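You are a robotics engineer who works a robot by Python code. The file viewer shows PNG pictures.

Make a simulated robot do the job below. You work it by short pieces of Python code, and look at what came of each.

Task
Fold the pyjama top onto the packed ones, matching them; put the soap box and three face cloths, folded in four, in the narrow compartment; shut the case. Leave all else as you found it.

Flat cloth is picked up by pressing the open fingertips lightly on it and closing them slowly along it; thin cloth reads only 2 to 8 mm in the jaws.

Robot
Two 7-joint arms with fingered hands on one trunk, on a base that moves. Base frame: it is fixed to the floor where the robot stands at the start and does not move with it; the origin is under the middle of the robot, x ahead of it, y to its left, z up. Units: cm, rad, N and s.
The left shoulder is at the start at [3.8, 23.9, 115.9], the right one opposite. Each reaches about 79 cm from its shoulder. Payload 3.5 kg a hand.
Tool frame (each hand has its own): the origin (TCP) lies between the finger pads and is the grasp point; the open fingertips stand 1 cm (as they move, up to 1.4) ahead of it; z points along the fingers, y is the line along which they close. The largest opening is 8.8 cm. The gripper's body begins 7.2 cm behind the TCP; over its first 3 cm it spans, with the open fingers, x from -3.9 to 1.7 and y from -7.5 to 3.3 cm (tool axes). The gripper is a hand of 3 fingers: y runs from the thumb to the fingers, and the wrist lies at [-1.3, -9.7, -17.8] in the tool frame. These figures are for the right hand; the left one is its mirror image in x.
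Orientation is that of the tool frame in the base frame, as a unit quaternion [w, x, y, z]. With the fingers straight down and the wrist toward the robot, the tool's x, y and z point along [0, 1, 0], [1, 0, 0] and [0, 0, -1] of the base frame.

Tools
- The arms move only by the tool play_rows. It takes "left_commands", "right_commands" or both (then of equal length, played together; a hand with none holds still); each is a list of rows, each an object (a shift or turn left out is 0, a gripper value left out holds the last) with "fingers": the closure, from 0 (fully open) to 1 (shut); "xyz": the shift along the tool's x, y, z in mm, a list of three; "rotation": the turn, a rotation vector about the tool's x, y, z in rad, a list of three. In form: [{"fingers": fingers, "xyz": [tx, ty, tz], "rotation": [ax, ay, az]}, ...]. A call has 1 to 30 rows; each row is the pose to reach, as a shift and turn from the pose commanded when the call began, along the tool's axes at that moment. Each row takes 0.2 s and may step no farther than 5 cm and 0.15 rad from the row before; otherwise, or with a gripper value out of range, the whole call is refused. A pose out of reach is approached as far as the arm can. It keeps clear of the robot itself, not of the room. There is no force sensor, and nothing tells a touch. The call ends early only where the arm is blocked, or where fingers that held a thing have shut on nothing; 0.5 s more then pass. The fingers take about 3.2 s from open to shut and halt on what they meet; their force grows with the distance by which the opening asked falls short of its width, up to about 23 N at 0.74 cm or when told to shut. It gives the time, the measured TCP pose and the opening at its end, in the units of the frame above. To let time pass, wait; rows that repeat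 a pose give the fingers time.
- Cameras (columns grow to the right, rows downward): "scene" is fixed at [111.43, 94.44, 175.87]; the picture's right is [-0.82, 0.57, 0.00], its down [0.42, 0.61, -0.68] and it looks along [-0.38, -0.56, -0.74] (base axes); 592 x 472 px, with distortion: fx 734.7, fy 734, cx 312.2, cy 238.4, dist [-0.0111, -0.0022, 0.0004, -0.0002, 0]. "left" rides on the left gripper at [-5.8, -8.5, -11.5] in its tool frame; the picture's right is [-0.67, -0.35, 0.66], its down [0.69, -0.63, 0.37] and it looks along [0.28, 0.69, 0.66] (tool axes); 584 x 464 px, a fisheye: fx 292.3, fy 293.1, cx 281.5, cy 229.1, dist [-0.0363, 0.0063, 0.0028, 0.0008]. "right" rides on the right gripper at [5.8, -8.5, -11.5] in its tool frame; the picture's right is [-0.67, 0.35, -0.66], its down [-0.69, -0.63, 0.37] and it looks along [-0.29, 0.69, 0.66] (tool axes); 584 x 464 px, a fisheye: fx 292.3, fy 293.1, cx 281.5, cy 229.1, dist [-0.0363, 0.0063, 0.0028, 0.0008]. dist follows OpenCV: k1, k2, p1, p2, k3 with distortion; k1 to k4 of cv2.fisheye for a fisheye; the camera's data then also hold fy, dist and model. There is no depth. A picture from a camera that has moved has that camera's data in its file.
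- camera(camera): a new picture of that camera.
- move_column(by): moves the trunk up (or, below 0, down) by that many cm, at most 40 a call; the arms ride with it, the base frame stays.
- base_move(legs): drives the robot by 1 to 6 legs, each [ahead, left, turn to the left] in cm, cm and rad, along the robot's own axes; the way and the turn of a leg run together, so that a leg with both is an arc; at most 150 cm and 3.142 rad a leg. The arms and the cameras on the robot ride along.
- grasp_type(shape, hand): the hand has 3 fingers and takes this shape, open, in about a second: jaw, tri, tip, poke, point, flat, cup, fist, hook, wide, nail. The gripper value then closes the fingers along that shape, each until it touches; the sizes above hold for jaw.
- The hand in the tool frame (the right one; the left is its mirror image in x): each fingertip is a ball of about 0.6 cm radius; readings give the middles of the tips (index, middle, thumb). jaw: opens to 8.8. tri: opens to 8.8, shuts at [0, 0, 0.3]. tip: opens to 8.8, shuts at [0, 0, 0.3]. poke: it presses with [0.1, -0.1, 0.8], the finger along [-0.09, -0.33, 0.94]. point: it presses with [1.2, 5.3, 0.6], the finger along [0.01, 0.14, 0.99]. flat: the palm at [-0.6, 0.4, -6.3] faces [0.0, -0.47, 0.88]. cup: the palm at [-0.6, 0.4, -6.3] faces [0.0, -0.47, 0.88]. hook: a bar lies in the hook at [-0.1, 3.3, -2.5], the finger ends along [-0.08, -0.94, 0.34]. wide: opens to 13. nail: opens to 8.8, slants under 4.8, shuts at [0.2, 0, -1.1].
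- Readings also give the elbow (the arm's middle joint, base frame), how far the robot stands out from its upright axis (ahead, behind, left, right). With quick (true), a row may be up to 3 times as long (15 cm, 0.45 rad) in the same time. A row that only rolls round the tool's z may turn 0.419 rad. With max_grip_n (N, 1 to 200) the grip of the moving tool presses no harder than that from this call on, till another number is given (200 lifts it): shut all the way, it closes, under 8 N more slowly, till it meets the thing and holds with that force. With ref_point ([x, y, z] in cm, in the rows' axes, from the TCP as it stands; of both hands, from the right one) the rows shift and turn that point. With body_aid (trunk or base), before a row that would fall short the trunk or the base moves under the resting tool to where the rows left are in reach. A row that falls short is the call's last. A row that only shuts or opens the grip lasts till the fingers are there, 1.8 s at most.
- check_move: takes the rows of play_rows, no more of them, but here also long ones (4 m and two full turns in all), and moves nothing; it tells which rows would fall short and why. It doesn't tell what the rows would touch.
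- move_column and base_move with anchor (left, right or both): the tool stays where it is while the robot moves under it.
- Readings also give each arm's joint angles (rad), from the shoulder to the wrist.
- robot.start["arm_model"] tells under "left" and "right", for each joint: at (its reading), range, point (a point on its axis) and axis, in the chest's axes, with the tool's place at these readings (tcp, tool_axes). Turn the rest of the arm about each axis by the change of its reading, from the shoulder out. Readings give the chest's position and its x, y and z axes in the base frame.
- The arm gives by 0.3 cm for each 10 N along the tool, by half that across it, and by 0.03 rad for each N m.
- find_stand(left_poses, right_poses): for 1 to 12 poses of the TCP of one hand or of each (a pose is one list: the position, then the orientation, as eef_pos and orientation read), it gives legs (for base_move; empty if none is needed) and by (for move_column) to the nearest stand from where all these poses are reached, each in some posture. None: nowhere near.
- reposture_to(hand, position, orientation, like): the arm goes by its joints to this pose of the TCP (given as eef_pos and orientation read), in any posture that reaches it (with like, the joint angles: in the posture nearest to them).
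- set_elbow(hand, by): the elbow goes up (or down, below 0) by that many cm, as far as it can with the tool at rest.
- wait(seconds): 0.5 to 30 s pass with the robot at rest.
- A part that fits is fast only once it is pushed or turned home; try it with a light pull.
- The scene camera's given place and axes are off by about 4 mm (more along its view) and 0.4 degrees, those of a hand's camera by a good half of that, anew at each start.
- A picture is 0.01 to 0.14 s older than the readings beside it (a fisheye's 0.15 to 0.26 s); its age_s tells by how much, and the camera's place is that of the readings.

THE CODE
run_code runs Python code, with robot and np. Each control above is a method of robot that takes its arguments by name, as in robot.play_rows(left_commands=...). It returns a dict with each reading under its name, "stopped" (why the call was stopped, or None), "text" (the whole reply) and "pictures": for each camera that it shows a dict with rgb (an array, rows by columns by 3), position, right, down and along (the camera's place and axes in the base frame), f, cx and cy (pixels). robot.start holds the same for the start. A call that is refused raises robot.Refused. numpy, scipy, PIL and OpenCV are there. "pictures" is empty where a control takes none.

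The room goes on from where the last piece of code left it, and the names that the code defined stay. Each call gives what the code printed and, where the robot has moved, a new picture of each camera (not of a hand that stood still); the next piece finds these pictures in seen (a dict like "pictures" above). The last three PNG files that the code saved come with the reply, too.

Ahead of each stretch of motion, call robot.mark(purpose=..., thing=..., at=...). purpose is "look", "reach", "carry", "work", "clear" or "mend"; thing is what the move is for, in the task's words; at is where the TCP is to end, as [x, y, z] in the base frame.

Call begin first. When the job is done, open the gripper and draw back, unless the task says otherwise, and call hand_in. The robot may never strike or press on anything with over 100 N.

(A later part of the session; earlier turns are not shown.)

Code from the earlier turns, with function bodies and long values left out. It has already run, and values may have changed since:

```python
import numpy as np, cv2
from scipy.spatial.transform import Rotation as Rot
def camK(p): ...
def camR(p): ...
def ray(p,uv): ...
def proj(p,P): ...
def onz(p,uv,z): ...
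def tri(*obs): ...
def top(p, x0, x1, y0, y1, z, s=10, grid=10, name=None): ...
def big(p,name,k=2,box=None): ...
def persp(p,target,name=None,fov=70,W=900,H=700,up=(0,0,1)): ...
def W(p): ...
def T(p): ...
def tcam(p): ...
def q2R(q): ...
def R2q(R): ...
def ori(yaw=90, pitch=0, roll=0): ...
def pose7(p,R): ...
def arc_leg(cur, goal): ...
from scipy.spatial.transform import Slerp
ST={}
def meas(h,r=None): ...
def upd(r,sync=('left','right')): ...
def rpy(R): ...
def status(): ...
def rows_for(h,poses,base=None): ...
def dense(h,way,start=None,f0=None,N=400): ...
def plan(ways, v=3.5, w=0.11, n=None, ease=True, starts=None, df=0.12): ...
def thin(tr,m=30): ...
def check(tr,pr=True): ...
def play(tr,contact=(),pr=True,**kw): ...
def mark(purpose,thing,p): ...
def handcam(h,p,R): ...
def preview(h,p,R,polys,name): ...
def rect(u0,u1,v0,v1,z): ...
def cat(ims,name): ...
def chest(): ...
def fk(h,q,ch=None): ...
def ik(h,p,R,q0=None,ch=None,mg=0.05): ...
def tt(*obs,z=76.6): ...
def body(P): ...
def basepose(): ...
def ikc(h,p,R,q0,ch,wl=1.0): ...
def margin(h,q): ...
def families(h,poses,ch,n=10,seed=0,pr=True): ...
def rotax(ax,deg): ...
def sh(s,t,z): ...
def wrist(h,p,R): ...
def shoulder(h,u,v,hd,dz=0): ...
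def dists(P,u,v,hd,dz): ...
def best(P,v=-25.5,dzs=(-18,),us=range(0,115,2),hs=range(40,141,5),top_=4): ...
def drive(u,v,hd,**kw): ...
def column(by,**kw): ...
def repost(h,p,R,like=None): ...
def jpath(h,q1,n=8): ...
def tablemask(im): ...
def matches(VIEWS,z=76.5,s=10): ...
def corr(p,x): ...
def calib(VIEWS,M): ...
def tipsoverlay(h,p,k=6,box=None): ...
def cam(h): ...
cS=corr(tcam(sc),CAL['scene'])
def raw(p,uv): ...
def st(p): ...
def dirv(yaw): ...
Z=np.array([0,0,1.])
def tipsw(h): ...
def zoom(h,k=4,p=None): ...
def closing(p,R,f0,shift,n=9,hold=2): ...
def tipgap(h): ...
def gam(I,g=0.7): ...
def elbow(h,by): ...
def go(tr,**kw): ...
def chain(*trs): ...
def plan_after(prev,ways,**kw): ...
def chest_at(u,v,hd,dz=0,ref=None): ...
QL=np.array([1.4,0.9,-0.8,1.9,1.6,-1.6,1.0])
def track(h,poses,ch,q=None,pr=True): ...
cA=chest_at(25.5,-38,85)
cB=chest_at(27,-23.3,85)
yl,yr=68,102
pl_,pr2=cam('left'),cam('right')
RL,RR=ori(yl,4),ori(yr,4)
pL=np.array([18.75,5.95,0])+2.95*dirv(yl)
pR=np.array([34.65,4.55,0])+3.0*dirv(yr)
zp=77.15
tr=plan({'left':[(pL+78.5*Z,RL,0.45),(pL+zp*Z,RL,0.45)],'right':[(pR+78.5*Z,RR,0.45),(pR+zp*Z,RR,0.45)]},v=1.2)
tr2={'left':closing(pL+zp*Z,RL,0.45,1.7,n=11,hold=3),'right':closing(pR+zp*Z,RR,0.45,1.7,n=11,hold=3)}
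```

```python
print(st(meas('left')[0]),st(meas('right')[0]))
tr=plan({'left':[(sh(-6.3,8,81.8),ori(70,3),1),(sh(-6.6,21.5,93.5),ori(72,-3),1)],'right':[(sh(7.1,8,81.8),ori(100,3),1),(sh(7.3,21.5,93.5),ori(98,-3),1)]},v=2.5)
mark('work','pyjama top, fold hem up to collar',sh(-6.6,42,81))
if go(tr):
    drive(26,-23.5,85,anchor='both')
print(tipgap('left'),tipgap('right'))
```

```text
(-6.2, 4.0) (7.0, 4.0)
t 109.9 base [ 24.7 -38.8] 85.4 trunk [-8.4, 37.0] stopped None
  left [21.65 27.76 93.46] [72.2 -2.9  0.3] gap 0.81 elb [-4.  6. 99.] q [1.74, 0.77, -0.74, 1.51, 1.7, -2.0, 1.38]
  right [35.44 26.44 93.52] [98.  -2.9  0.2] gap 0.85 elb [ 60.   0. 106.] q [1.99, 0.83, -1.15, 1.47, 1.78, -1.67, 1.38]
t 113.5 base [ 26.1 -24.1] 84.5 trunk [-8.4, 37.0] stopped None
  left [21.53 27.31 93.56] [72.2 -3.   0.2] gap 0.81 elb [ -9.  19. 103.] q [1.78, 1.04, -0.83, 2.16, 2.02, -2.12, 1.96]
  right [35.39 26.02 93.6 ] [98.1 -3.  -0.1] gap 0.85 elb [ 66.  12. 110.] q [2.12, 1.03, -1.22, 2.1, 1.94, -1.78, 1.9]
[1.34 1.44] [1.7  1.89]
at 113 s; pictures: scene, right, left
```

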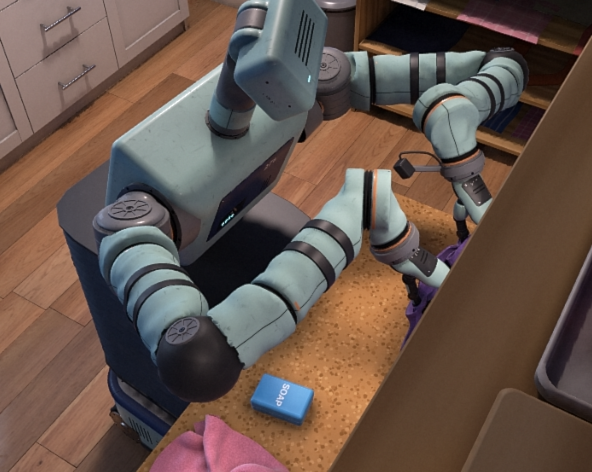

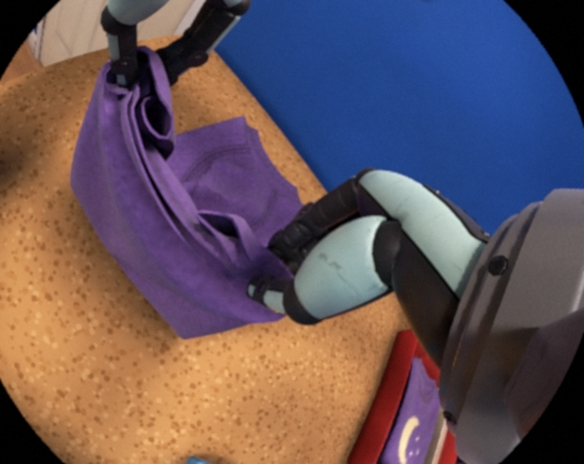

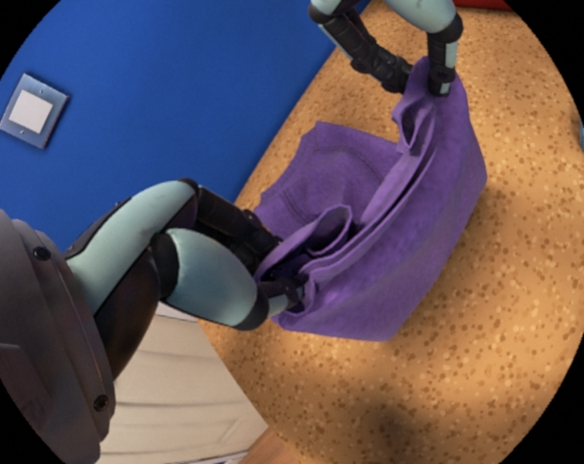

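```python
RL,RR=ori(80,-14),ori(90,-14)
tr=plan({'left':[(sh(-6.9,25.5,95.3),ori(75,-6),1),(sh(-7.0,33,89.5),ori(78,-10),1),(sh(-7.0,41,81.8),RL,1)],
         'right':[(sh(7.4,25.5,95.3),ori(95,-6),1),(sh(7.4,33,89.5),ori(92,-10),1),(sh(7.4,41,81.8),RR,1)]},v=2.3)
go(tr)
print(tipgap('left'),tipgap('right'))
pl_,pr2=cam('left'),cam('right')
cat([gam(top(pl_,12,48,22,60,77.2,s=17,grid=2)),gam(top(pr2,12,48,22,60,77.2,s=17,grid=2))],'a.png')
```

```text
t 116.8 base [ 26.1 -24.2] 84.5 trunk [-8.4, 37.0] stopped None
  left [22.97 47.24 81.74] [ 79.8 -14.   -0. ] gap 0.81 elb [ 1. 22. 95.] q [1.66, 0.6, -0.82, 1.12, 1.56, -1.85, 1.24]
  right [37.31 46.   81.72] [ 90.  -13.9   0. ] gap 0.85 elb [ 56.  17. 100.] q [1.88, 0.59, -1.23, 1.03, 1.75, -1.58, 1.25]
[1.34 1.46] [1.7  1.88]
at 117 s; pictures: scene, right, left, a.png
```

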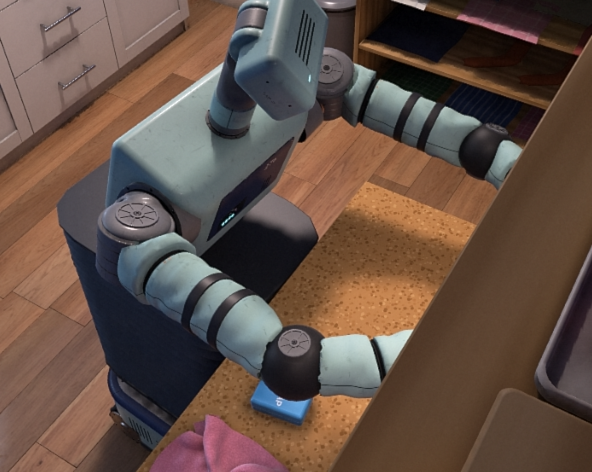

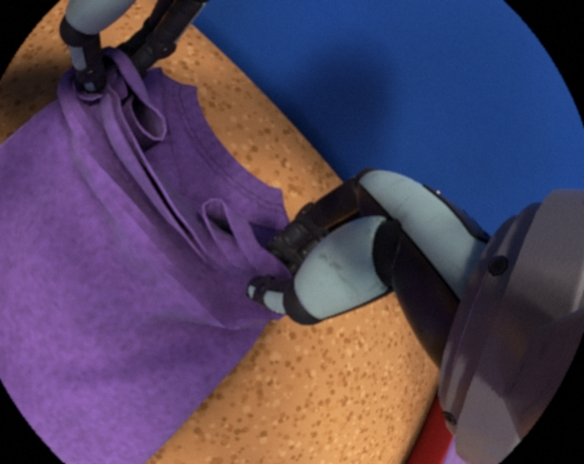

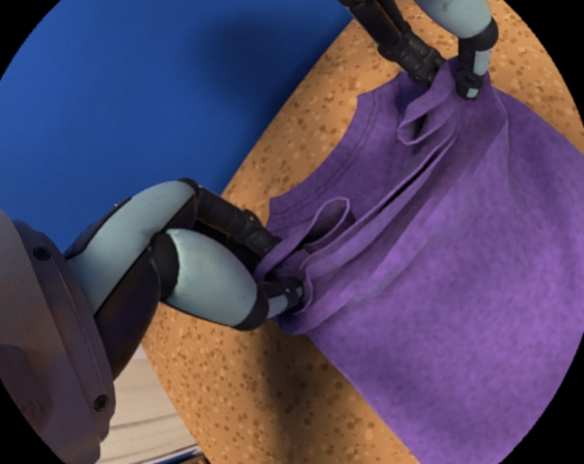

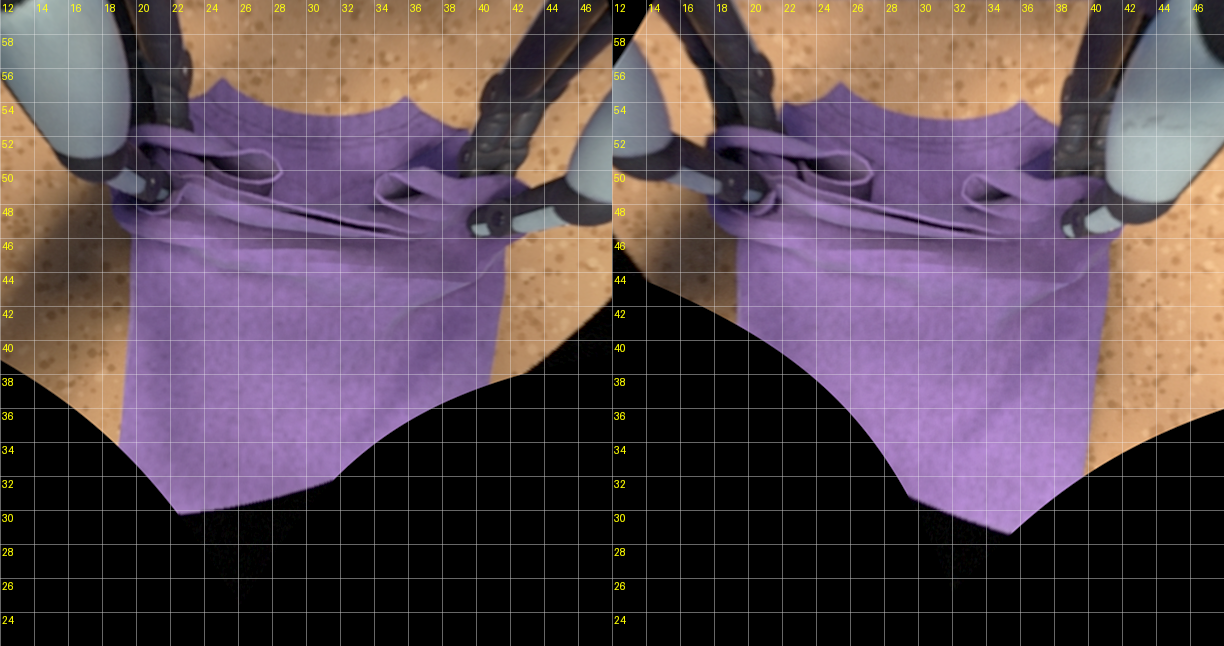

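```python
def tcp_for(tip,R,f,which='thumb'):
    half=(8.8*(1-f)+1.2)/2
    return np.array(tip)-R@np.array([0,-half if which=='thumb' else half,0.25])
W_={}
for h,s,y0 in (('left',-6.8,80),('right',7.2,90)):
    W_[h]=[(sh(s,42.8,80.6),ori(y0,-14),1),(sh(s,44.0,80.4),ori(y0,-8),0.72),
           (tcp_for(sh(s,45,79.0),ori(y0,8),0.72),ori(y0,8),0.72),(tcp_for(sh(s,47.6,78.7),ori(y0,18),0.75),ori(y0,18),0.75),
           (sh(s,47.5,84),ori(y0,20),0.7),(sh(s*1.2,33,90),ori(y0,5),0.45)]
tr=plan(W_,v=2.4,df=0.08)
mark('clear','pyjama top',sh(-8,33,90))
go(tr)
pl_,pr2=cam('left'),cam('right')
cat([gam(top(pl_,12,48,22,60,77.5,s=17,grid=2)),gam(top(pr2,12,48,22,60,77.5,s=17,grid=2))],'a.png')
```

```text
t 121.0 base [ 26.1 -24.2] 84.5 trunk [-8.4, 37.0] stopped None
  left [21.07 39.28 89.94] [80.2  5.1  0.2] gap 4.66 elb [-7. 20. 97.] q [1.59, 0.9, -0.77, 1.87, 1.54, -1.99, 1.7]
  right [37.79 37.74 90.1 ] [90.   5.  -0.1] gap 4.74 elb [ 65.  14. 106.] q [1.98, 0.95, -1.27, 1.82, 1.57, -1.64, 1.77]
at 121 s; pictures: scene, right, left, a.png
```

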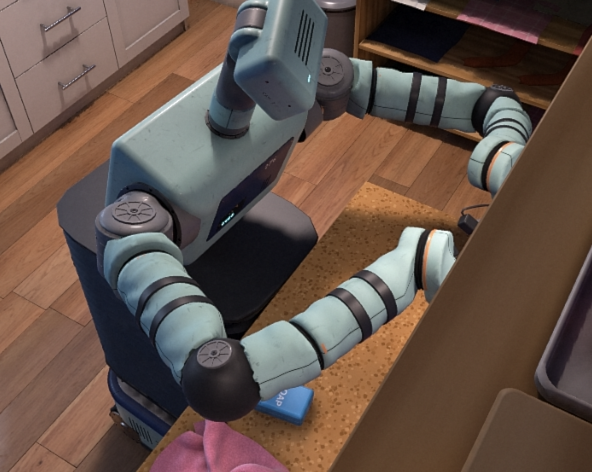

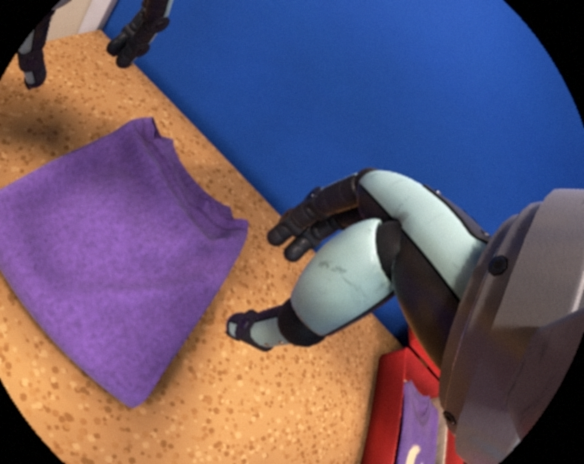

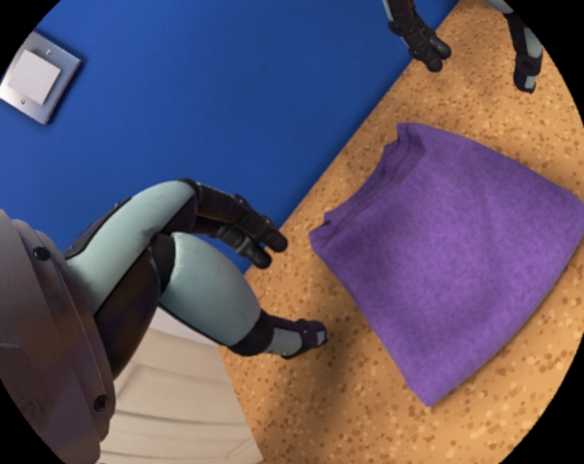

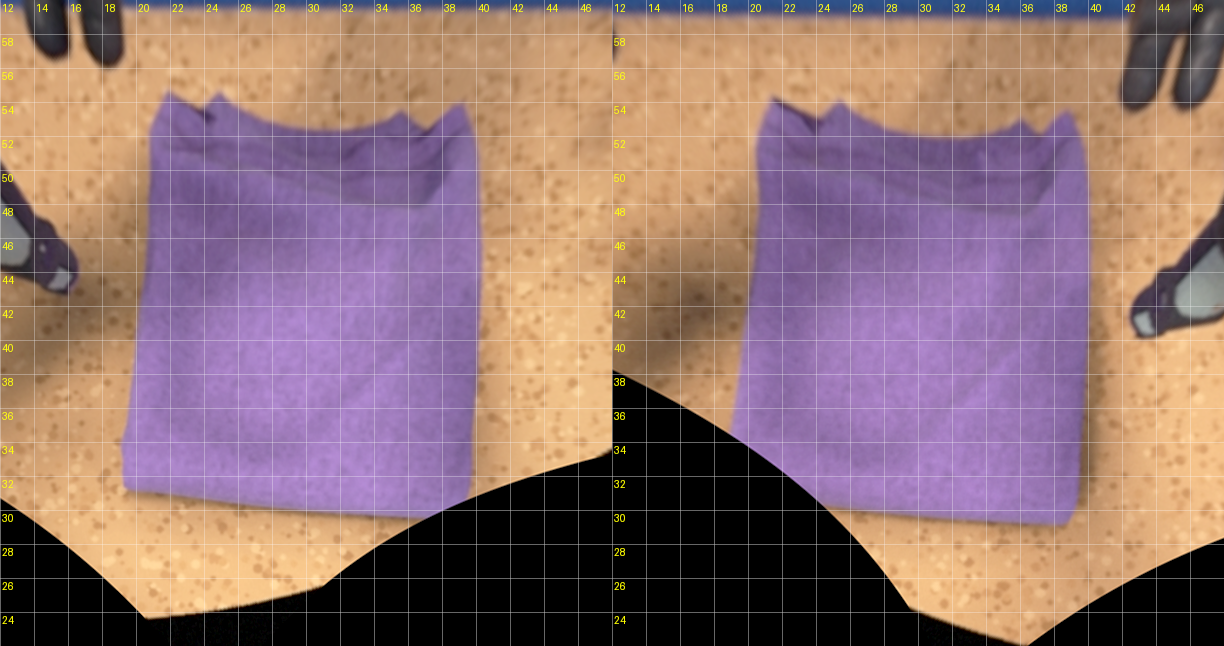

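```python
def height(pa,pb,u,v,hw=1.6,zs=np.arange(75.8,83,0.1),s=12):
    best=[]
    for z in zs:
        g=[]
        for p in (pa,pb):
            im=np.array(top(p,u-hw-1,u+hw+1,v-hw-1,v+hw+1,z,s=s,grid=0)).astype(np.float32).mean(2)
            im=cv2.GaussianBlur(im,(0,0),1.0)-cv2.GaussianBlur(im,(0,0),6); g.append(im[s:-s,s:-s])
        H_=min(g[0].shape[0],g[1].shape[0])
        r_=cv2.matchTemplate(g[0],g[1][3:-3,:],cv2.TM_CCOEFF_NORMED).max(); best.append(r_)
    i=int(np.argmax(best)); return round(float(zs[i]),1),round(float(best[i]),2)
for v in (32.5,35,38,42,46,50):
    print(v,[height(pl_,pr2,u,v) for u in (23,26.5,30,33.5,36.5)])
print('table',height(pl_,pr2,30,57),height(pl_,pr2,30,27.5))
PK=(pl_,pr2)
```

```text
32.5 [(76.5, 0.21), (78.9, 0.92), (78.8, 0.91), (78.5, 0.89), (78.5, 0.89)]
35 [(78.9, 0.64), (77.9, 0.88), (78.0, 0.88), (78.6, 0.92), (78.3, 0.86)]
38 [(78.0, 0.7), (78.0, 0.85), (78.3, 0.91), (78.3, 0.91), (78.5, 0.86)]
42 [(78.2, 0.73), (78.6, 0.78), (78.7, 0.83), (78.7, 0.85), (78.3, 0.79)]
46 [(78.3, 0.84), (78.9, 0.68), (79.3, 0.77), (78.8, 0.72), (78.5, 0.77)]
50 [(79.1, 0.8), (78.6, 0.82), (78.9, 0.75), (77.2, 0.63), (77.5, 0.77)]
table (80.4, 0.96) (75.8, 0.88)
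at 121 s; pictures: none, as the robot has not moved
```

```python
qh=handcam('left',[34.45,7.58,79.12],ori(-0.1,21.7,0))
e0=onz(cS,[(334,470),(591,37)],76.6); nrm=np.cross(e0[0]-cS['position'],e0[1]-cS['position'])
for uv in ((60,88),(0,93),(33,143)):
    d=ray(qh,uv)[0]; t=((cS['position']-qh['position'])@nrm)/(d@nrm); print('shelf',uv,(qh['position']+t*d).round(1))
def segd(a,b,c,d):
    s=np.linspace(0,1,15)[:,None]; A=a+(b-a)*s; B=c+(d-c)*s
    return np.linalg.norm(A[:,None]-B[None],axis=2).min()
def caps(h,q,ch):
    p,R_,pts=fk(h,q,ch); m=1 if h=='right' else -1; tl=lambda x,y,z: p+R_@np.array([m*x,y,z])
    return {'upper':(pts[1],pts[3],5.3),'fore':(pts[3],pts[5],4.6),'wrist':(pts[5],tl(-1.3,-6,-13),4.8),'palm':(tl(-1,-5,-11.5),tl(-0.5,1.5,-7),2.6),'fing':(tl(0,3,-6),tl(0,0,0),1.6),'cam':(tl(5.8,-8.5,-11.5),tl(2,-8,-14),2.0)}
def clear(ql,qr,ch):
    A,B=caps('left',ql,ch),caps('right',qr,ch)
    return min((round(segd(a[0],a[1],b[0],b[1])-a[2]-b[2],1),i,j) for i,a in A.items() for j,b in B.items())
def both(WL,WR,ch,ql=None,qr=None):
    a=track('left',WL,ch,ql); b=track('right',WR,ch,qr); print('  clear',[clear(x,y,ch) for x,y in zip(a,b)]); return a,b
def pair(C,th,r=7.3,pl=None,pr=None):
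    e=dirv(-6+th); c=np.cos(np.radians(min(th,180)))
    return (np.array(C)+r*e,ori(-96+th,-25*c if pl is None else pl)),(np.array(C)-r*e,ori(84+th,25*c if pr is None else pr))
seq=[pair([29.3,32,78],0),pair([29.3,34,88],0),pair([29.3,35,97],10),pair([29.3,34,104],35),pair([29.3,32,106],70),pair([29.3,30,106],110),pair([29.3,30,106],150),pair([29.3,32,106],186)]
for stand in ((26.1,-24.2,84.5),(24,-23.5,72)):
    print(stand); ch=chest_at(*stand)
    both([s[0] for s in seq],[s[1] for s in seq],ch,[1.8,0.6,-1.2,1.5,2.3,-2,-1.0],[1.7,0.05,-1.3,1.6,0.7,-1.9,2.0])
```

```text
shelf (60, 88) [108.3  37.7 143.9]
shelf (0, 93) [ 80.7  38.1 145.7]
shelf (33, 143) [ 66.   32.1 116.4]
(26.1, -24.2, 84.5)
  left [1.86, 0.34, -1.21, 1.15, 2.37, -2.08, -1.24] err 0.0 mg 0.49 elb [11.0, 22.0, 97.0] wr [38.0, 32.0, 98.0]
  left [2.06, 0.34, -1.19, 0.98, 2.64, -2.29, -1.19] err 0.0 mg 0.22 elb [13.0, 21.0, 104.0] wr [38.0, 34.0, 108.0]
  left [2.25, 0.19, -1.04, 0.49, 2.84, -2.69, -0.96] err 0.0 mg 0.02 elb [18.0, 18.0, 108.0] wr [38.0, 37.0, 117.0]
  left [2.38, 0.16, -0.81, 0.19, 2.7, -2.72, -0.68] err 2.4 mg 0.14 elb [19.0, 16.0, 112.0] wr [34.0, 38.0, 123.0]
  left [2.34, 0.28, -0.57, 0.2, 2.47, -2.51, -0.31] err 2.2 mg 0.16 elb [16.0, 17.0, 113.0] wr [26.0, 41.0, 125.0]
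  left [1.85, 0.72, -0.46, 1.31, 2.2, -1.94, 0.41] err 0.0 mg 0.66 elb [-0.0, 22.0, 102.0] wr [15.0, 35.0, 122.0]
  left [1.75, 1.06, -0.57, 1.97, 1.69, -1.68, 1.23] err 0.0 mg 0.54 elb [-10.0, 19.0, 103.0] wr [13.0, 22.0, 119.0]
  left [2.3, 1.11, -1.22, 2.12, 1.78, -2.08, 2.25] err 0.0 mg 0.39 elb [-8.0, 16.0, 114.0] wr [21.0, 16.0, 118.0]
  right [1.21, 0.08, -0.89, 1.75, 0.45, -2.17, 1.87] err 0.0 mg 0.48 elb [47.0, 10.0, 79.0] wr [22.0, 16.0, 90.0]
  right [1.38, -0.0, -0.67, 1.73, 0.6, -2.33, 1.77] err 0.0 mg 0.40 elb [44.0, 13.0, 83.0] wr [22.0, 18.0, 100.0]
  right [1.7, 0.24, -0.71, 1.77, 1.12, -2.36, 1.9] err 0.0 mg 0.50 elb [48.0, 17.0, 93.0] wr [24.0, 18.0, 109.0]
  right [1.96, 0.63, -0.79, 1.87, 1.53, -1.82, 1.54] err 0.0 mg 0.65 elb [57.0, 17.0, 104.0] wr [31.0, 18.0, 117.0]
  right [1.95, 0.72, -0.64, 1.74, 2.12, -1.74, 0.83] err 0.0 mg 0.75 elb [60.0, 16.0, 105.0] wr [38.0, 21.0, 122.0]
  right [2.09, 0.73, -0.79, 1.47, 2.8, -2.14, 0.27] err 0.0 mg 0.06 elb [59.0, 16.0, 109.0] wr [37.0, 26.0, 125.0]
  right [2.23, 0.82, -1.05, 1.52, 2.84, -2.19, -0.45] err 4.4 mg 0.02 elb [60.0, 14.0, 112.0] wr [36.0, 25.0, 124.0]
  right [2.32, 0.79, -1.24, 1.33, 2.84, -2.31, -1.23] err 5.1 mg 0.02 elb [58.0, 14.0, 114.0] wr [36.0, 29.0, 124.0]
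  clear [(np.float64(1.5), 'fore', 'wrist'), (np.float64(-1.9), 'fore', 'wrist'), (np.float64(-6.3), 'fore', 'wrist'), (np.float64(-4.3), 'fore', 'wrist'), (np.float64(0.5), 'fore', 'palm'), (np.float64(7.2), 'cam', 'palm'), (np.float64(7.2), 'cam', 'palm'), (np.float64(7.0), 'cam', 'wrist')]
(24, -23.5, 72)
  left [1.8, 0.68, -1.26, 1.48, 2.39, -1.95, -1.11] err 0.0 mg 0.47 elb [10.0, 27.0, 99.0] wr [38.0, 32.0, 98.0]
  left [2.02, 0.71, -1.28, 1.35, 2.67, -2.13, -1.09] err 0.0 mg 0.20 elb [10.0, 27.0, 105.0] wr [38.0, 34.0, 108.0]
  left [2.11, 0.66, -1.12, 1.11, 2.84, -2.45, -0.79] err 0.7 mg 0.02 elb [12.0, 26.0, 108.0] wr [37.0, 37.0, 117.0]
  left [2.16, 0.6, -0.9, 0.84, 2.84, -2.63, -0.34] err 2.1 mg 0.02 elb [14.0, 25.0, 110.0] wr [35.0, 39.0, 123.0]
  left [2.11, 0.73, -0.8, 0.85, 2.8, -2.45, 0.04] err 1.4 mg 0.06 elb [10.0, 26.0, 109.0] wr [27.0, 43.0, 125.0]
  left [1.73, 1.1, -0.49, 1.58, 2.3, -1.83, 0.5] err 0.0 mg 0.56 elb [-4.0, 26.0, 103.0] wr [15.0, 35.0, 122.0]
  left [1.67, 1.44, -0.53, 2.15, 1.79, -1.63, 1.35] err 0.0 mg 0.36 elb [-12.0, 21.0, 105.0] wr [13.0, 22.0, 119.0]
  left [2.39, 1.38, -1.31, 2.29, 1.96, -2.22, 2.42] err 0.0 mg 0.22 elb [-8.0, 19.0, 115.0] wr [21.0, 16.0, 118.0]
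  right [1.53, 0.04, -1.17, 1.58, 0.68, -2.01, 2.05] err 0.0 mg 0.44 elb [49.0, 10.0, 86.0] wr [22.0, 16.0, 90.0]
  right [1.79, 0.09, -1.08, 1.56, 0.97, -2.08, 2.06] err 0.0 mg 0.49 elb [49.0, 13.0, 94.0] wr [22.0, 18.0, 100.0]
  right [2.04, 0.26, -1.06, 1.6, 1.2, -1.87, 1.9] err 0.0 mg 0.66 elb [52.0, 13.0, 103.0] wr [24.0, 18.0, 109.0]
  right [2.05, 0.43, -0.86, 1.69, 1.47, -1.61, 1.35] err 0.0 mg 0.82 elb [57.0, 12.0, 105.0] wr [31.0, 18.0, 117.0]
  right [2.01, 0.46, -0.64, 1.54, 2.09, -1.74, 0.66] err 0.0 mg 0.77 elb [58.0, 12.0, 104.0] wr [38.0, 21.0, 122.0]
  right [2.16, 0.44, -0.75, 1.23, 2.79, -2.25, 0.18] err 0.0 mg 0.07 elb [56.0, 11.0, 109.0] wr [37.0, 26.0, 125.0]
  right [2.25, 0.51, -0.95, 1.26, 2.84, -2.36, -0.49] err 4.0 mg 0.02 elb [57.0, 10.0, 111.0] wr [36.0, 25.0, 125.0]
  right [2.32, 0.42, -1.07, 0.96, 2.84, -2.55, -1.25] err 4.6 mg 0.02 elb [54.0, 10.0, 112.0] wr [36.0, 30.0, 125.0]
  clear [(np.float64(4.1), 'fore', 'wrist'), (np.float64(1.4), 'fore', 'wrist'), (np.float64(-1.5), 'fore', 'wrist'), (np.float64(-3.1), 'fore', 'palm'), (np.float64(4.0), 'fore', 'fing'), (np.float64(7.2), 'cam', 'palm'), (np.float64(7.2), 'cam', 'palm'), (np.float64(7.3), 'cam', 'palm')]
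at 121 s; pictures: none, as the robot has not moved
```

```python
def chest_m(u,v,hd,lev):
    bow=np.radians(max(0,7.5-0.873*lev)); a=np.radians(hd); Rz=Rot.from_euler('z',a).as_matrix()
    p=np.array([-2.9+31*np.sin(bow),0,115.85+lev+31*(np.cos(bow)-0.9915)])
    return Rz@p+[u,v,0], Rz@Rot.from_euler('y',bow).as_matrix()
print(chest_m(*basepose(),-15)[0],chest()[0])
seq=[pair([29.3,30,104],0),pair([29.3,28,106],35),pair([29.3,26,106],70),pair([29.3,24,106],110),pair([29.3,24,106],150,pl=25,pr=-35),pair([29.3,25,106],168,pl=30,pr=-45)]
ch=chest_m(24,-23.5,72,5)
a,b=both([s[0] for s in seq],[s[1] for s in seq],ch,[1.8,0.68,-1.26,1.48,2.39,-1.95,-1.11],[1.53,0.04,-1.17,1.58,0.68,-2.01,2.05])
for stand in ((83,-23.3,98,5),(83,-23.3,98,-3)):
    print(stand)
    seq=[pair([84.5,32,107],186,pl=35,pr=-50),pair([84.5,48.5,106],186,pl=45,pr=-62),pair([84.5,42,95],186,pl=35,pr=-45),pair([84.5,29.5,83],186,pl=25,pr=-25)]
    both([s[0] for s in seq],[s[1] for s in seq],chest_m(*stand),a[-1],b[-1])
```

```text
[ 26.82567778 -16.19866183  99.13229732] [ 26.76357165 -16.0154498   99.02      ]
  left [1.56, 0.39, -1.13, 0.97, 2.42, -2.19, -1.27] err 0.0 mg 0.44 elb [13.0, 17.0, 122.0] wr [38.0, 30.0, 124.0]
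  left [1.54, 0.35, -0.93, 0.76, 2.35, -2.21, -0.82] err 0.0 mg 0.51 elb [14.0, 17.0, 122.0] wr [35.0, 35.0, 126.0]
  left [1.34, 0.52, -0.69, 1.01, 2.21, -2.0, -0.37] err 0.0 mg 0.65 elb [7.0, 18.0, 118.0] wr [27.0, 37.0, 125.0]
  left [0.91, 0.78, -0.45, 1.68, 1.78, -1.51, 0.19] err 0.0 mg 0.83 elb [-6.0, 14.0, 110.0] wr [15.0, 29.0, 122.0]
  left [0.53, 0.71, -0.29, 2.25, 0.93, -1.55, 1.01] err 0.0 mg 0.27 elb [-9.0, 7.0, 102.0] wr [13.0, 16.0, 118.0]
  left [0.45, 0.47, -0.33, 2.35, 0.57, -1.85, 1.22] err 0.0 mg 0.16 elb [-4.0, 4.0, 97.0] wr [16.0, 11.0, 117.0]
  right [1.47, 0.05, -1.25, 1.37, 0.78, -1.68, 1.97] err 0.0 mg 0.45 elb [48.0, 3.0, 116.0] wr [22.0, 14.0, 116.0]
  right [1.44, 0.4, -1.23, 1.77, 0.93, -1.15, 1.36] err 0.0 mg 0.75 elb [58.0, 2.0, 118.0] wr [31.0, 12.0, 119.0]
  right [1.42, 0.53, -1.12, 1.71, 1.74, -1.05, 0.28] err 0.0 mg 0.81 elb [62.0, 0.0, 119.0] wr [38.0, 15.0, 122.0]
  right [1.42, 0.4, -0.97, 1.46, 2.3, -1.8, -0.26] err 0.0 mg 0.56 elb [59.0, 2.0, 118.0] wr [37.0, 20.0, 125.0]
  right [1.64, 0.4, -1.22, 1.46, 2.3, -2.0, -0.78] err 0.0 mg 0.56 elb [57.0, 3.0, 124.0] wr [33.0, 19.0, 126.0]
  right [1.68, 0.44, -1.3, 1.52, 2.11, -1.86, -1.13] err 0.0 mg 0.75 elb [57.0, 2.0, 126.0] wr [33.0, 18.0, 125.0]
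  clear [(np.float64(-0.4), 'fore', 'wrist'), (np.float64(3.1), 'fore', 'wrist'), (np.float64(7.1), 'fore', 'palm'), (np.float64(7.2), 'cam', 'palm'), (np.float64(6.6), 'cam', 'palm'), (np.float64(6.4), 'cam', 'palm')]
(83, -23.3, 98, 5)
  left [0.89, 0.25, -0.72, 1.82, 0.32, -1.64, 1.4] err 0.0 mg 0.65 elb [54.0, 1.0, 103.0] wr [76.0, 14.0, 116.0]
  left [1.25, 0.18, -0.92, 0.95, -0.04, -0.89, 1.58] err 0.0 mg 0.58 elb [58.0, 6.0, 112.0] wr [76.0, 29.0, 112.0]
  left [1.04, 0.22, -0.99, 1.16, 0.05, -1.04, 1.6] err 0.0 mg 0.62 elb [56.0, 3.0, 106.0] wr [76.0, 24.0, 104.0]
  left [0.71, 0.27, -1.05, 1.45, 0.01, -1.22, 1.64] err 0.0 mg 0.67 elb [53.0, -4.0, 98.0] wr [76.0, 13.0, 95.0]
  right [1.57, 0.93, -1.32, 1.71, 2.03, -1.76, -1.35] err 0.0 mg 0.81 elb [117.0, 13.0, 127.0] wr [91.0, 25.0, 126.0]
  right [1.51, 0.61, -1.2, 0.94, 1.67, -1.53, -1.89] err 0.0 mg 0.91 elb [108.0, 15.0, 122.0] wr [91.0, 37.0, 123.0]
  right [1.32, 0.56, -1.13, 0.98, 1.79, -1.7, -1.83] err 0.0 mg 0.94 elb [109.0, 14.0, 117.0] wr [91.0, 36.0, 114.0]
  right [1.09, 0.56, -1.15, 1.15, 1.95, -1.82, -1.68] err 0.0 mg 0.92 elb [111.0, 12.0, 110.0] wr [91.0, 31.0, 103.0]
  clear [(np.float64(6.4), 'cam', 'palm'), (np.float64(6.3), 'cam', 'palm'), (np.float64(6.6), 'cam', 'palm'), (np.float64(7.2), 'cam', 'palm')]
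(83, -23.3, 98, -3)
  left [1.12, 0.2, -0.57, 1.99, 0.55, -2.02, 1.42] err 0.0 mg 0.52 elb [56.0, 7.0, 96.0] wr [76.0, 14.0, 116.0]
  left [1.38, 0.3, -0.79, 1.29, 0.22, -1.2, 1.43] err 0.0 mg 0.71 elb [55.0, 10.0, 104.0] wr [76.0, 29.0, 112.0]
  left [1.16, 0.32, -0.84, 1.52, 0.28, -1.38, 1.49] err 0.0 mg 0.72 elb [53.0, 7.0, 98.0] wr [76.0, 24.0, 104.0]
  left [0.79, 0.32, -0.92, 1.83, 0.22, -1.58, 1.57] err 0.0 mg 0.69 elb [51.0, -1.0, 89.0] wr [76.0, 13.0, 95.0]
  right [1.94, 1.08, -1.38, 1.82, 2.29, -1.85, -1.26] err 0.0 mg 0.58 elb [117.0, 14.0, 124.0] wr [91.0, 25.0, 126.0]
  right [1.78, 0.82, -1.26, 1.19, 1.88, -1.71, -1.71] err 0.0 mg 0.99 elb [111.0, 18.0, 119.0] wr [91.0, 37.0, 123.0]
  right [1.6, 0.81, -1.24, 1.31, 2.04, -1.81, -1.6] err 0.0 mg 0.82 elb [113.0, 18.0, 114.0] wr [91.0, 36.0, 114.0]
  right [1.39, 0.83, -1.3, 1.55, 2.18, -1.8, -1.45] err 0.0 mg 0.68 elb [115.0, 17.0, 108.0] wr [91.0, 31.0, 103.0]
  clear [(np.float64(6.4), 'cam', 'palm'), (np.float64(6.3), 'cam', 'palm'), (np.float64(6.6), 'cam', 'palm'), (np.float64(7.2), 'cam', 'palm')]
at 121 s; pictures: none, as the robot has not moved
```

```python
mark('reach','pyjama top, fold edge',[22,29,78])
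drive(24,-23.3,72)
RL,RR=ori(-96,-20),ori(84,28)
tr=plan({'left':[([33,36,92],ori(10,0),0.45),([36,33,91],ori(-60,-15),0.45),([36.4,31,86],RL,0.45)],
         'right':[([46,27,86],ori(80,15),0.45),([32,25,83],ori(84,25),0.45),([21.9,29.5,81.5],RR,0.45)]},v=3.5,w=0.13)
print(len(tr['left']))
a=track('left',tr['left'][::4],chest(),pr=False); b=track('right',tr['right'][::4],chest(),pr=False); print([clear(x,y,chest())[0] for x,y in zip(a,b)],[fk('right',y)[2][3][2].round(0) for y in b])
check(tr)
```

```text
t 122.2 base [ 23.5 -23.6] 72.6 trunk [-8.5, 37.0] stopped None
  left [32.67 39.67 90.  ] [67.6  4.9 -0.1] gap 4.66 elb [ 1. 27. 97.] q [1.59, 0.9, -0.77, 1.87, 1.54, -1.98, 1.7]
  right [48.73 34.57 90.09] [77.7  4.8  0. ] gap 4.77 elb [ 70.   5. 106.] q [1.98, 0.95, -1.27, 1.82, 1.57, -1.64, 1.77]
24
[np.float64(3.6), np.float64(10.0), np.float64(10.7), np.float64(6.4), np.float64(4.6), np.float64(6.8)] [np.float64(105.0), np.float64(104.0), np.float64(101.0), np.float64(98.0), np.float64(95.0), np.float64(83.0)]
check: every row is in reach | left fingertips at the last pose, as now bent (base frame): [[62.7, 53.7, 84.7], [64.1, 54.2, 84.7], [61.4, 59.2, 86.8]] | right fingertips at the last pose, as now bent (base frame): [[48.4, 51.5, 82.5], [49.8, 51.9, 82.6], [50.7, 46.5, 79.7]]
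at 122 s; pictures: scene, right, left
```

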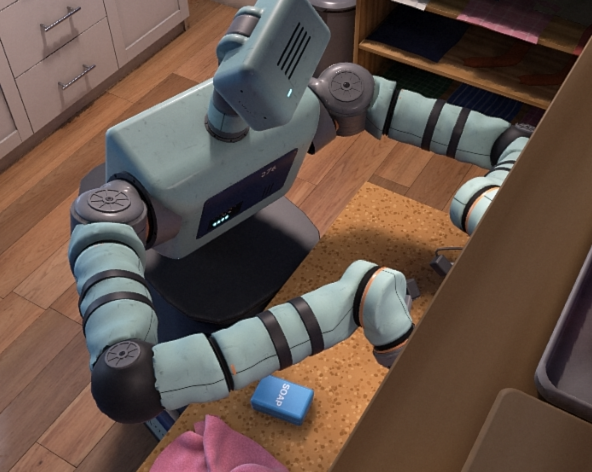

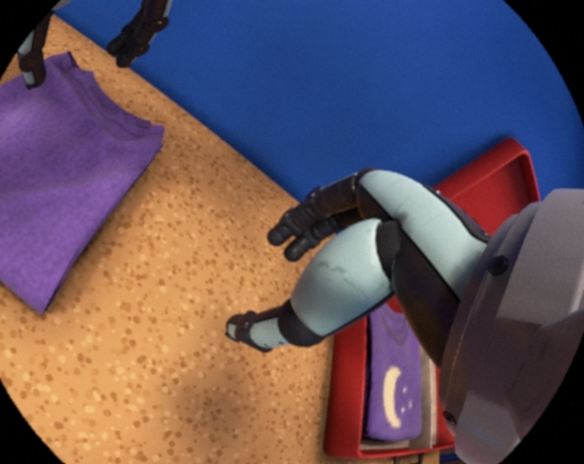

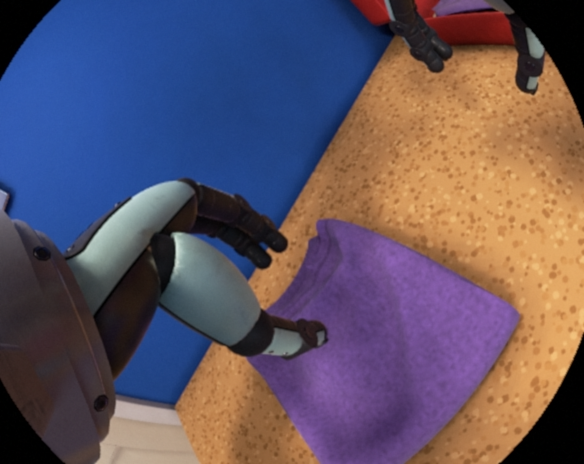

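```python
k=17
play({h:t[:k] for h,t in tr.items()})
```

```text
t 126.7 base [ 23.5 -23.6] 72.6 trunk [-8.5, 37.0] stopped None
  left [35.76 33.46 91.22] [-50.5 -13.2   1. ] gap 4.66 elb [10. 27. 98.] q [1.76, 0.64, -0.7, 1.31, 2.61, -2.38, -0.15]
  right [34.37 25.09 83.32] [83.4 23.6  0.1] gap 4.81 elb [ 62.  11. 101.] q [1.95, 0.6, -1.48, 2.25, 1.27, -2.16, 2.64]
at 127 s; pictures: scene, right, left
```

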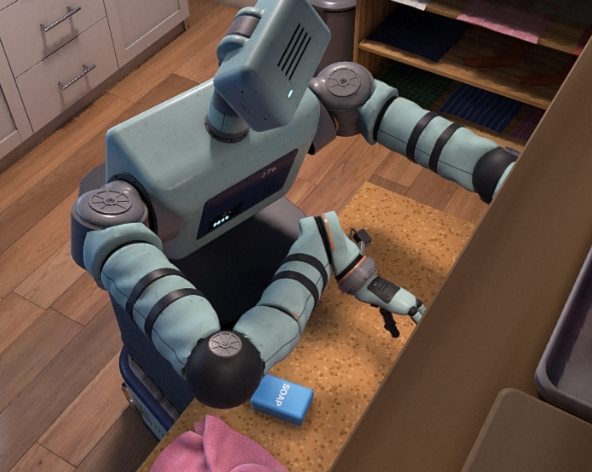

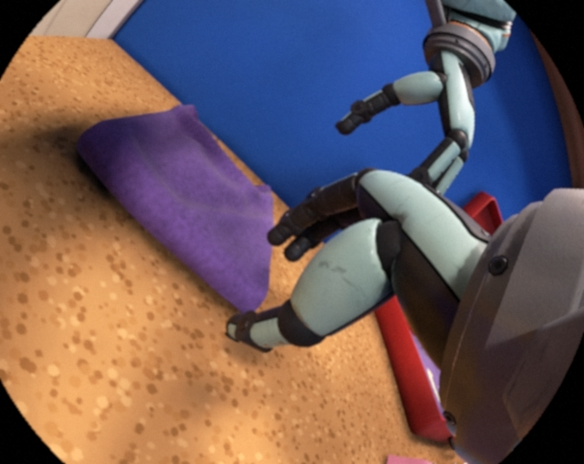

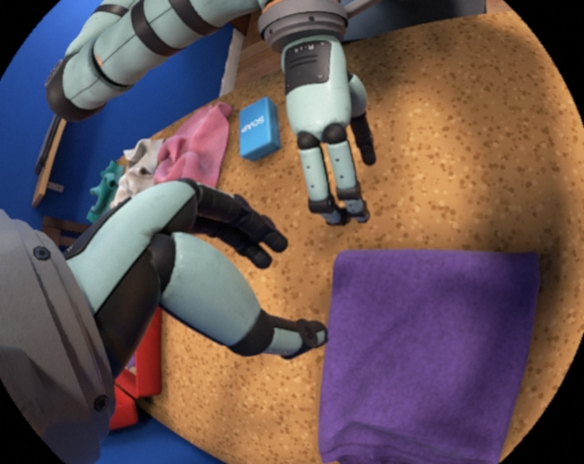

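```python
pa=cam('left'); pb=cam('right')
tr=plan({'left':[([36.4,31,85],RL,0.45)],'right':[([27,27,82.5],RR,0.45),([21.9,29.8,81.0],RR,0.45)][1:]},v=3.0,w=0.13)
go(tr)
pl_,pr2=cam('left'),cam('right')
cat([gam(top(pa,14,44,24,40,77.4,s=20,grid=2)),gam(top(pl_,14,44,24,40,77.4,s=20,grid=2))],'a.png')
print(tipsw('left'),tipsw('right'), clear(ST['left_joint angles'],ST['right_joint angles'],chest()))
```

```text
t 129.4 base [ 23.5 -23.6] 72.6 trunk [-8.5, 37.0] stopped None
  left [36.44 30.98 85.07] [-95.9 -19.9   0.2] gap 4.66 elb [11. 27. 98.] q [1.78, 0.61, -0.98, 1.4, 2.68, -2.41, -0.8]
  right [21.87 29.76 80.95] [84.2 27.9 -0.1] gap 4.81 elb [49. 13. 99.] q [1.96, 0.17, -1.51, 1.76, 1.13, -2.09, 2.57]
[[35.71, 28.33, 83.74], [37.21, 28.23, 83.8], [36.72, 33.82, 85.94]] [[21.64, 32.6, 81.93], [23.1, 32.41, 82.09], [21.65, 27.18, 79.25]] (np.float64(4.1), 'upper', 'wrist')
at 129 s; pictures: scene, right, left, a.png
```

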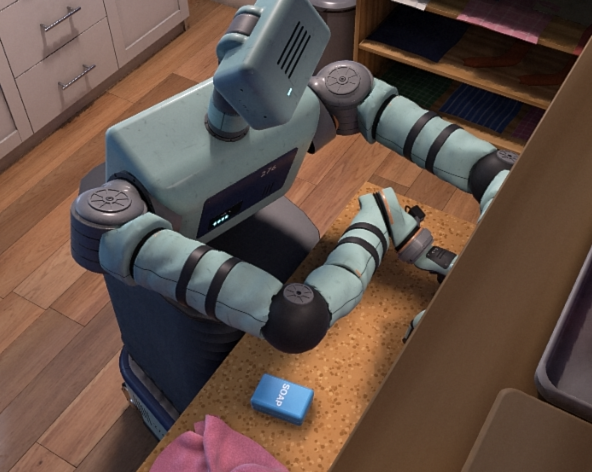

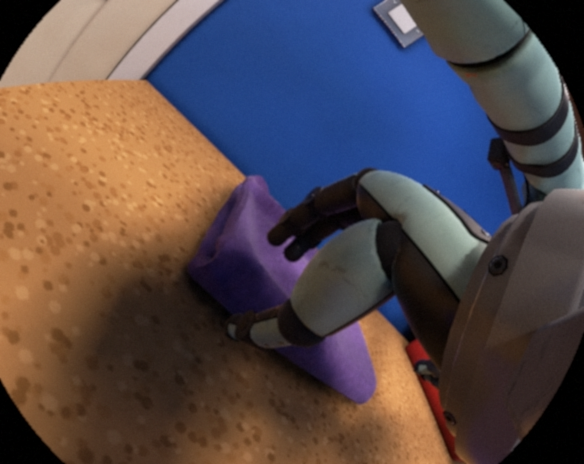

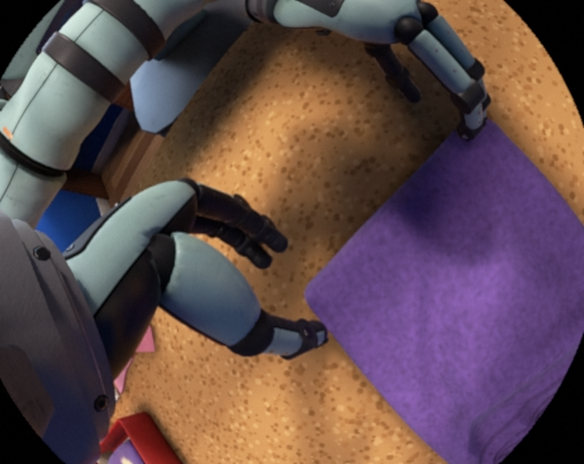

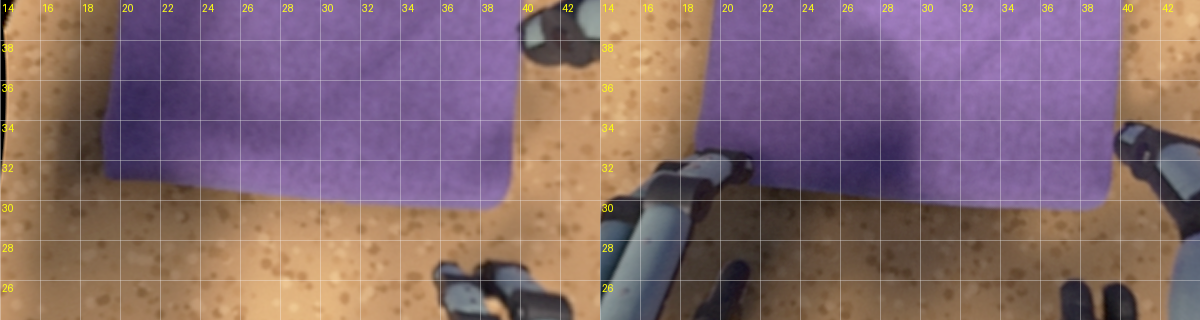

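```python
def fof(d): return 1-(d-1.2)/8.8
def clamp(edge,inward,R,which,d0=6.05,d1=3.6,out=1.0,slide=2.4,zt=76.78,n1=7,n2=7):
    p0=np.array([edge[0],edge[1],zt])-out*inward; rows=[]
    for i in range(n1+1):
        s=i/n1; f=fof(d0+(d1-d0)*s); rows.append((tcp_for(p0+inward*slide*s,R,f,which),R,f))
    p,_,f1=rows[-1]
    for i in range(1,n2+1): rows.append((p,R,min(1,f1+0.055*i)))
    return rows
cR_=clamp((22.0,30.85),dirv(84),RR,'thumb'); cL_=clamp((36.5,29.6),dirv(84),RL,'fingers')
print(cR_[0][0],cR_[-1][0],cL_[0][0],cL_[-1][0])
tr=plan({'left':[(cL_[0][0]+[0,-0.3,1.5],RL,0.45),cL_[0]],'right':[(cR_[0][0]+[0,-1.0,1.0],RR,0.45),cR_[0]]},v=1.6)
go(chain(tr,{'left':cL_[1:],'right':cR_[1:]}),contact=('left','right'),max_grip_n=15)
print(tipgap('left'),tipgap('right'),tipsw('left'),tipsw('right'))
cat([zoom('left',3),zoom('right',3)],'a.png')
```

```text
[22.16239005 32.39503808 78.42088838] [22.30019924 33.706205   77.84578571] [36.68366332 31.34743976 78.04953409] [36.81420646 32.58947482 77.63055941]
t 134.3 base [ 23.5 -23.6] 72.6 trunk [-8.5, 37.0] stopped None
  left [36.8  32.57 77.76] [-96.4 -20.3  -0. ] gap 1.04 elb [11. 26. 93.] q [1.63, 0.53, -0.93, 1.32, 2.46, -2.38, -0.93]
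  right [22.3  33.66 77.94] [83.8 28.   0. ] gap 1.22 elb [49. 13. 97.] q [1.95, 0.15, -1.58, 1.6, 0.98, -1.87, 2.46]
[1.73 1.95] [1.95 2.14] [[36.26, 31.69, 77.07], [37.55, 31.55, 77.14], [36.72, 33.18, 77.82]] [[22.06, 34.82, 78.24], [23.41, 34.63, 78.28], [22.22, 33.02, 77.51]]
at 134 s; pictures: scene, right, left, a.png
```

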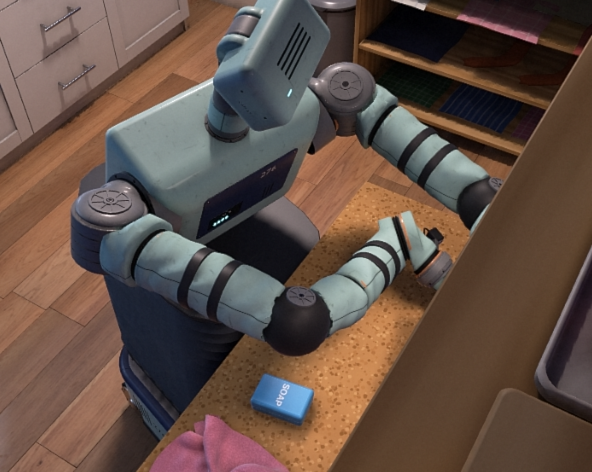

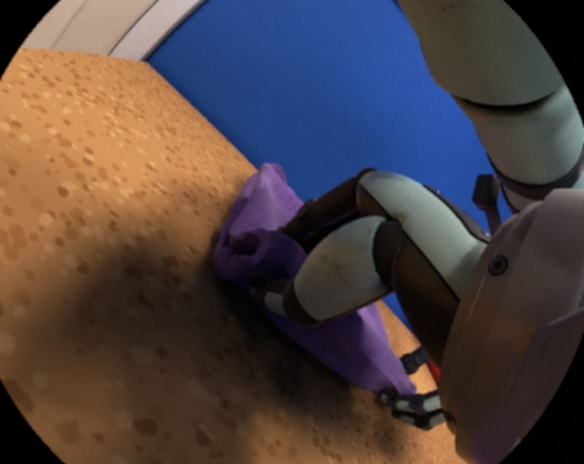

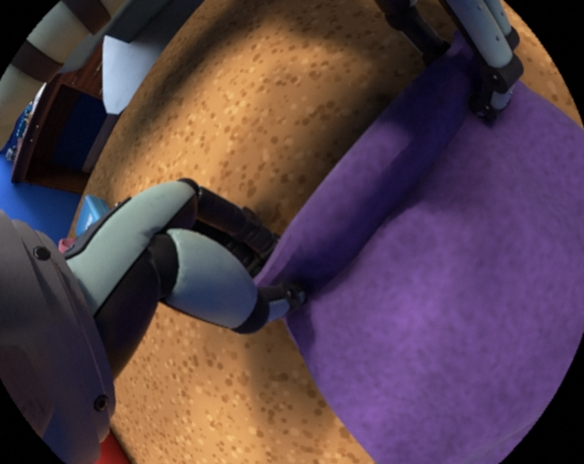

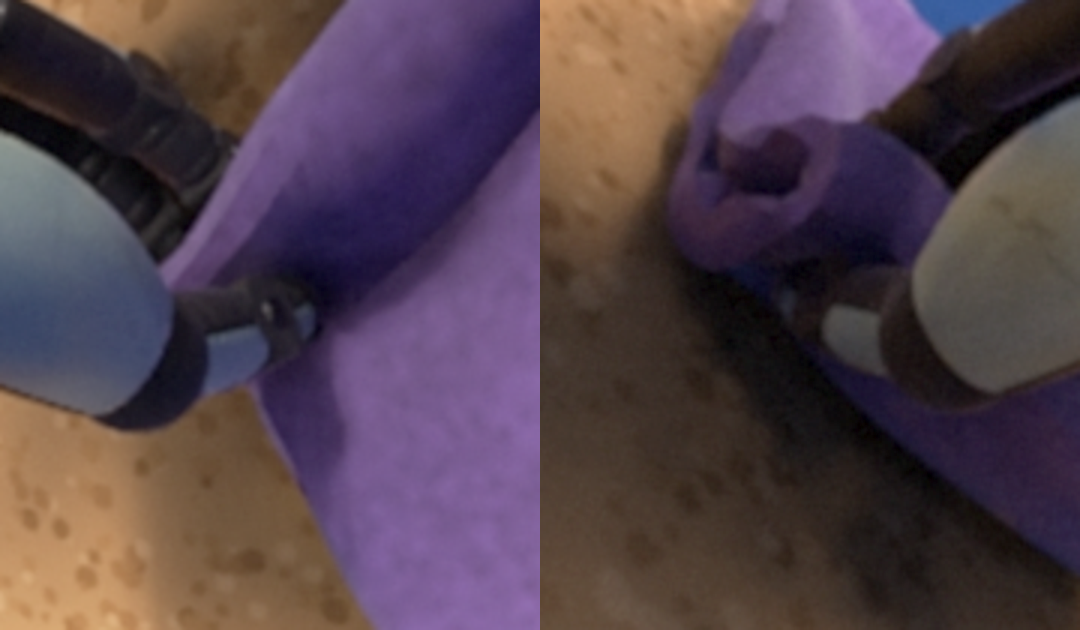

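```python
pLc,pRc=meas('left')[0],meas('right')[0]
tr=plan({'left':[(pLc+[0.1,-1.5,6.5],RL,1)],'right':[(pRc+[-0.1,-1.5,6.3],RR,1)]},v=1.8)
mark('carry','pyjama top',[84.5,29.5,83])
if go(tr):
    print(tipgap('left'),tipgap('right'), clear(ST['left_joint angles'],ST['right_joint angles'],chest()))
    column(19)
    print(tipgap('left'),tipgap('right'), clear(ST['left_joint angles'],ST['right_joint angles'],chest()), chest()[0], chest_m(*basepose(),4)[0])
```

```text
t 135.8 base [ 23.5 -23.6] 72.6 trunk [-8.5, 37.0] stopped None
  left [36.9  31.09 84.26] [-96.4 -20.3  -0. ] gap 0.78 elb [11. 27. 98.] q [1.78, 0.6, -1.0, 1.38, 2.65, -2.39, -0.83]
  right [22.21 32.17 84.26] [83.9 28.   0. ] gap 1.22 elb [ 50.  13. 101.] q [2.03, 0.2, -1.46, 1.71, 1.14, -2.0, 2.46]
[1.71 1.89] [1.95 2.14] (np.float64(1.7), 'fore', 'palm')
t 137.7 base [ 23.5 -23.6] 72.6 trunk [-19.7, 25.8] stopped None
  left [36.91 31.19 95.2 ] [-96.4 -20.   -0.4] gap 0.78 elb [ 13.  21. 111.] q [1.61, 0.41, -0.96, 1.02, 2.54, -2.46, -1.03]
  right [22.23 32.32 95.28] [83.8 28.  -0.2] gap 1.22 elb [ 48.   8. 115.] q [1.88, 0.16, -1.56, 1.53, 1.02, -1.7, 2.34]
[1.71 1.89] [1.95 2.14] (np.float64(-0.7), 'fore', 'wrist') [ 24.73680171 -20.55430468 111.79      ] [ 23.31024323 -24.25528589 120.03768332]
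at 138 s; pictures: scene, right, left
```

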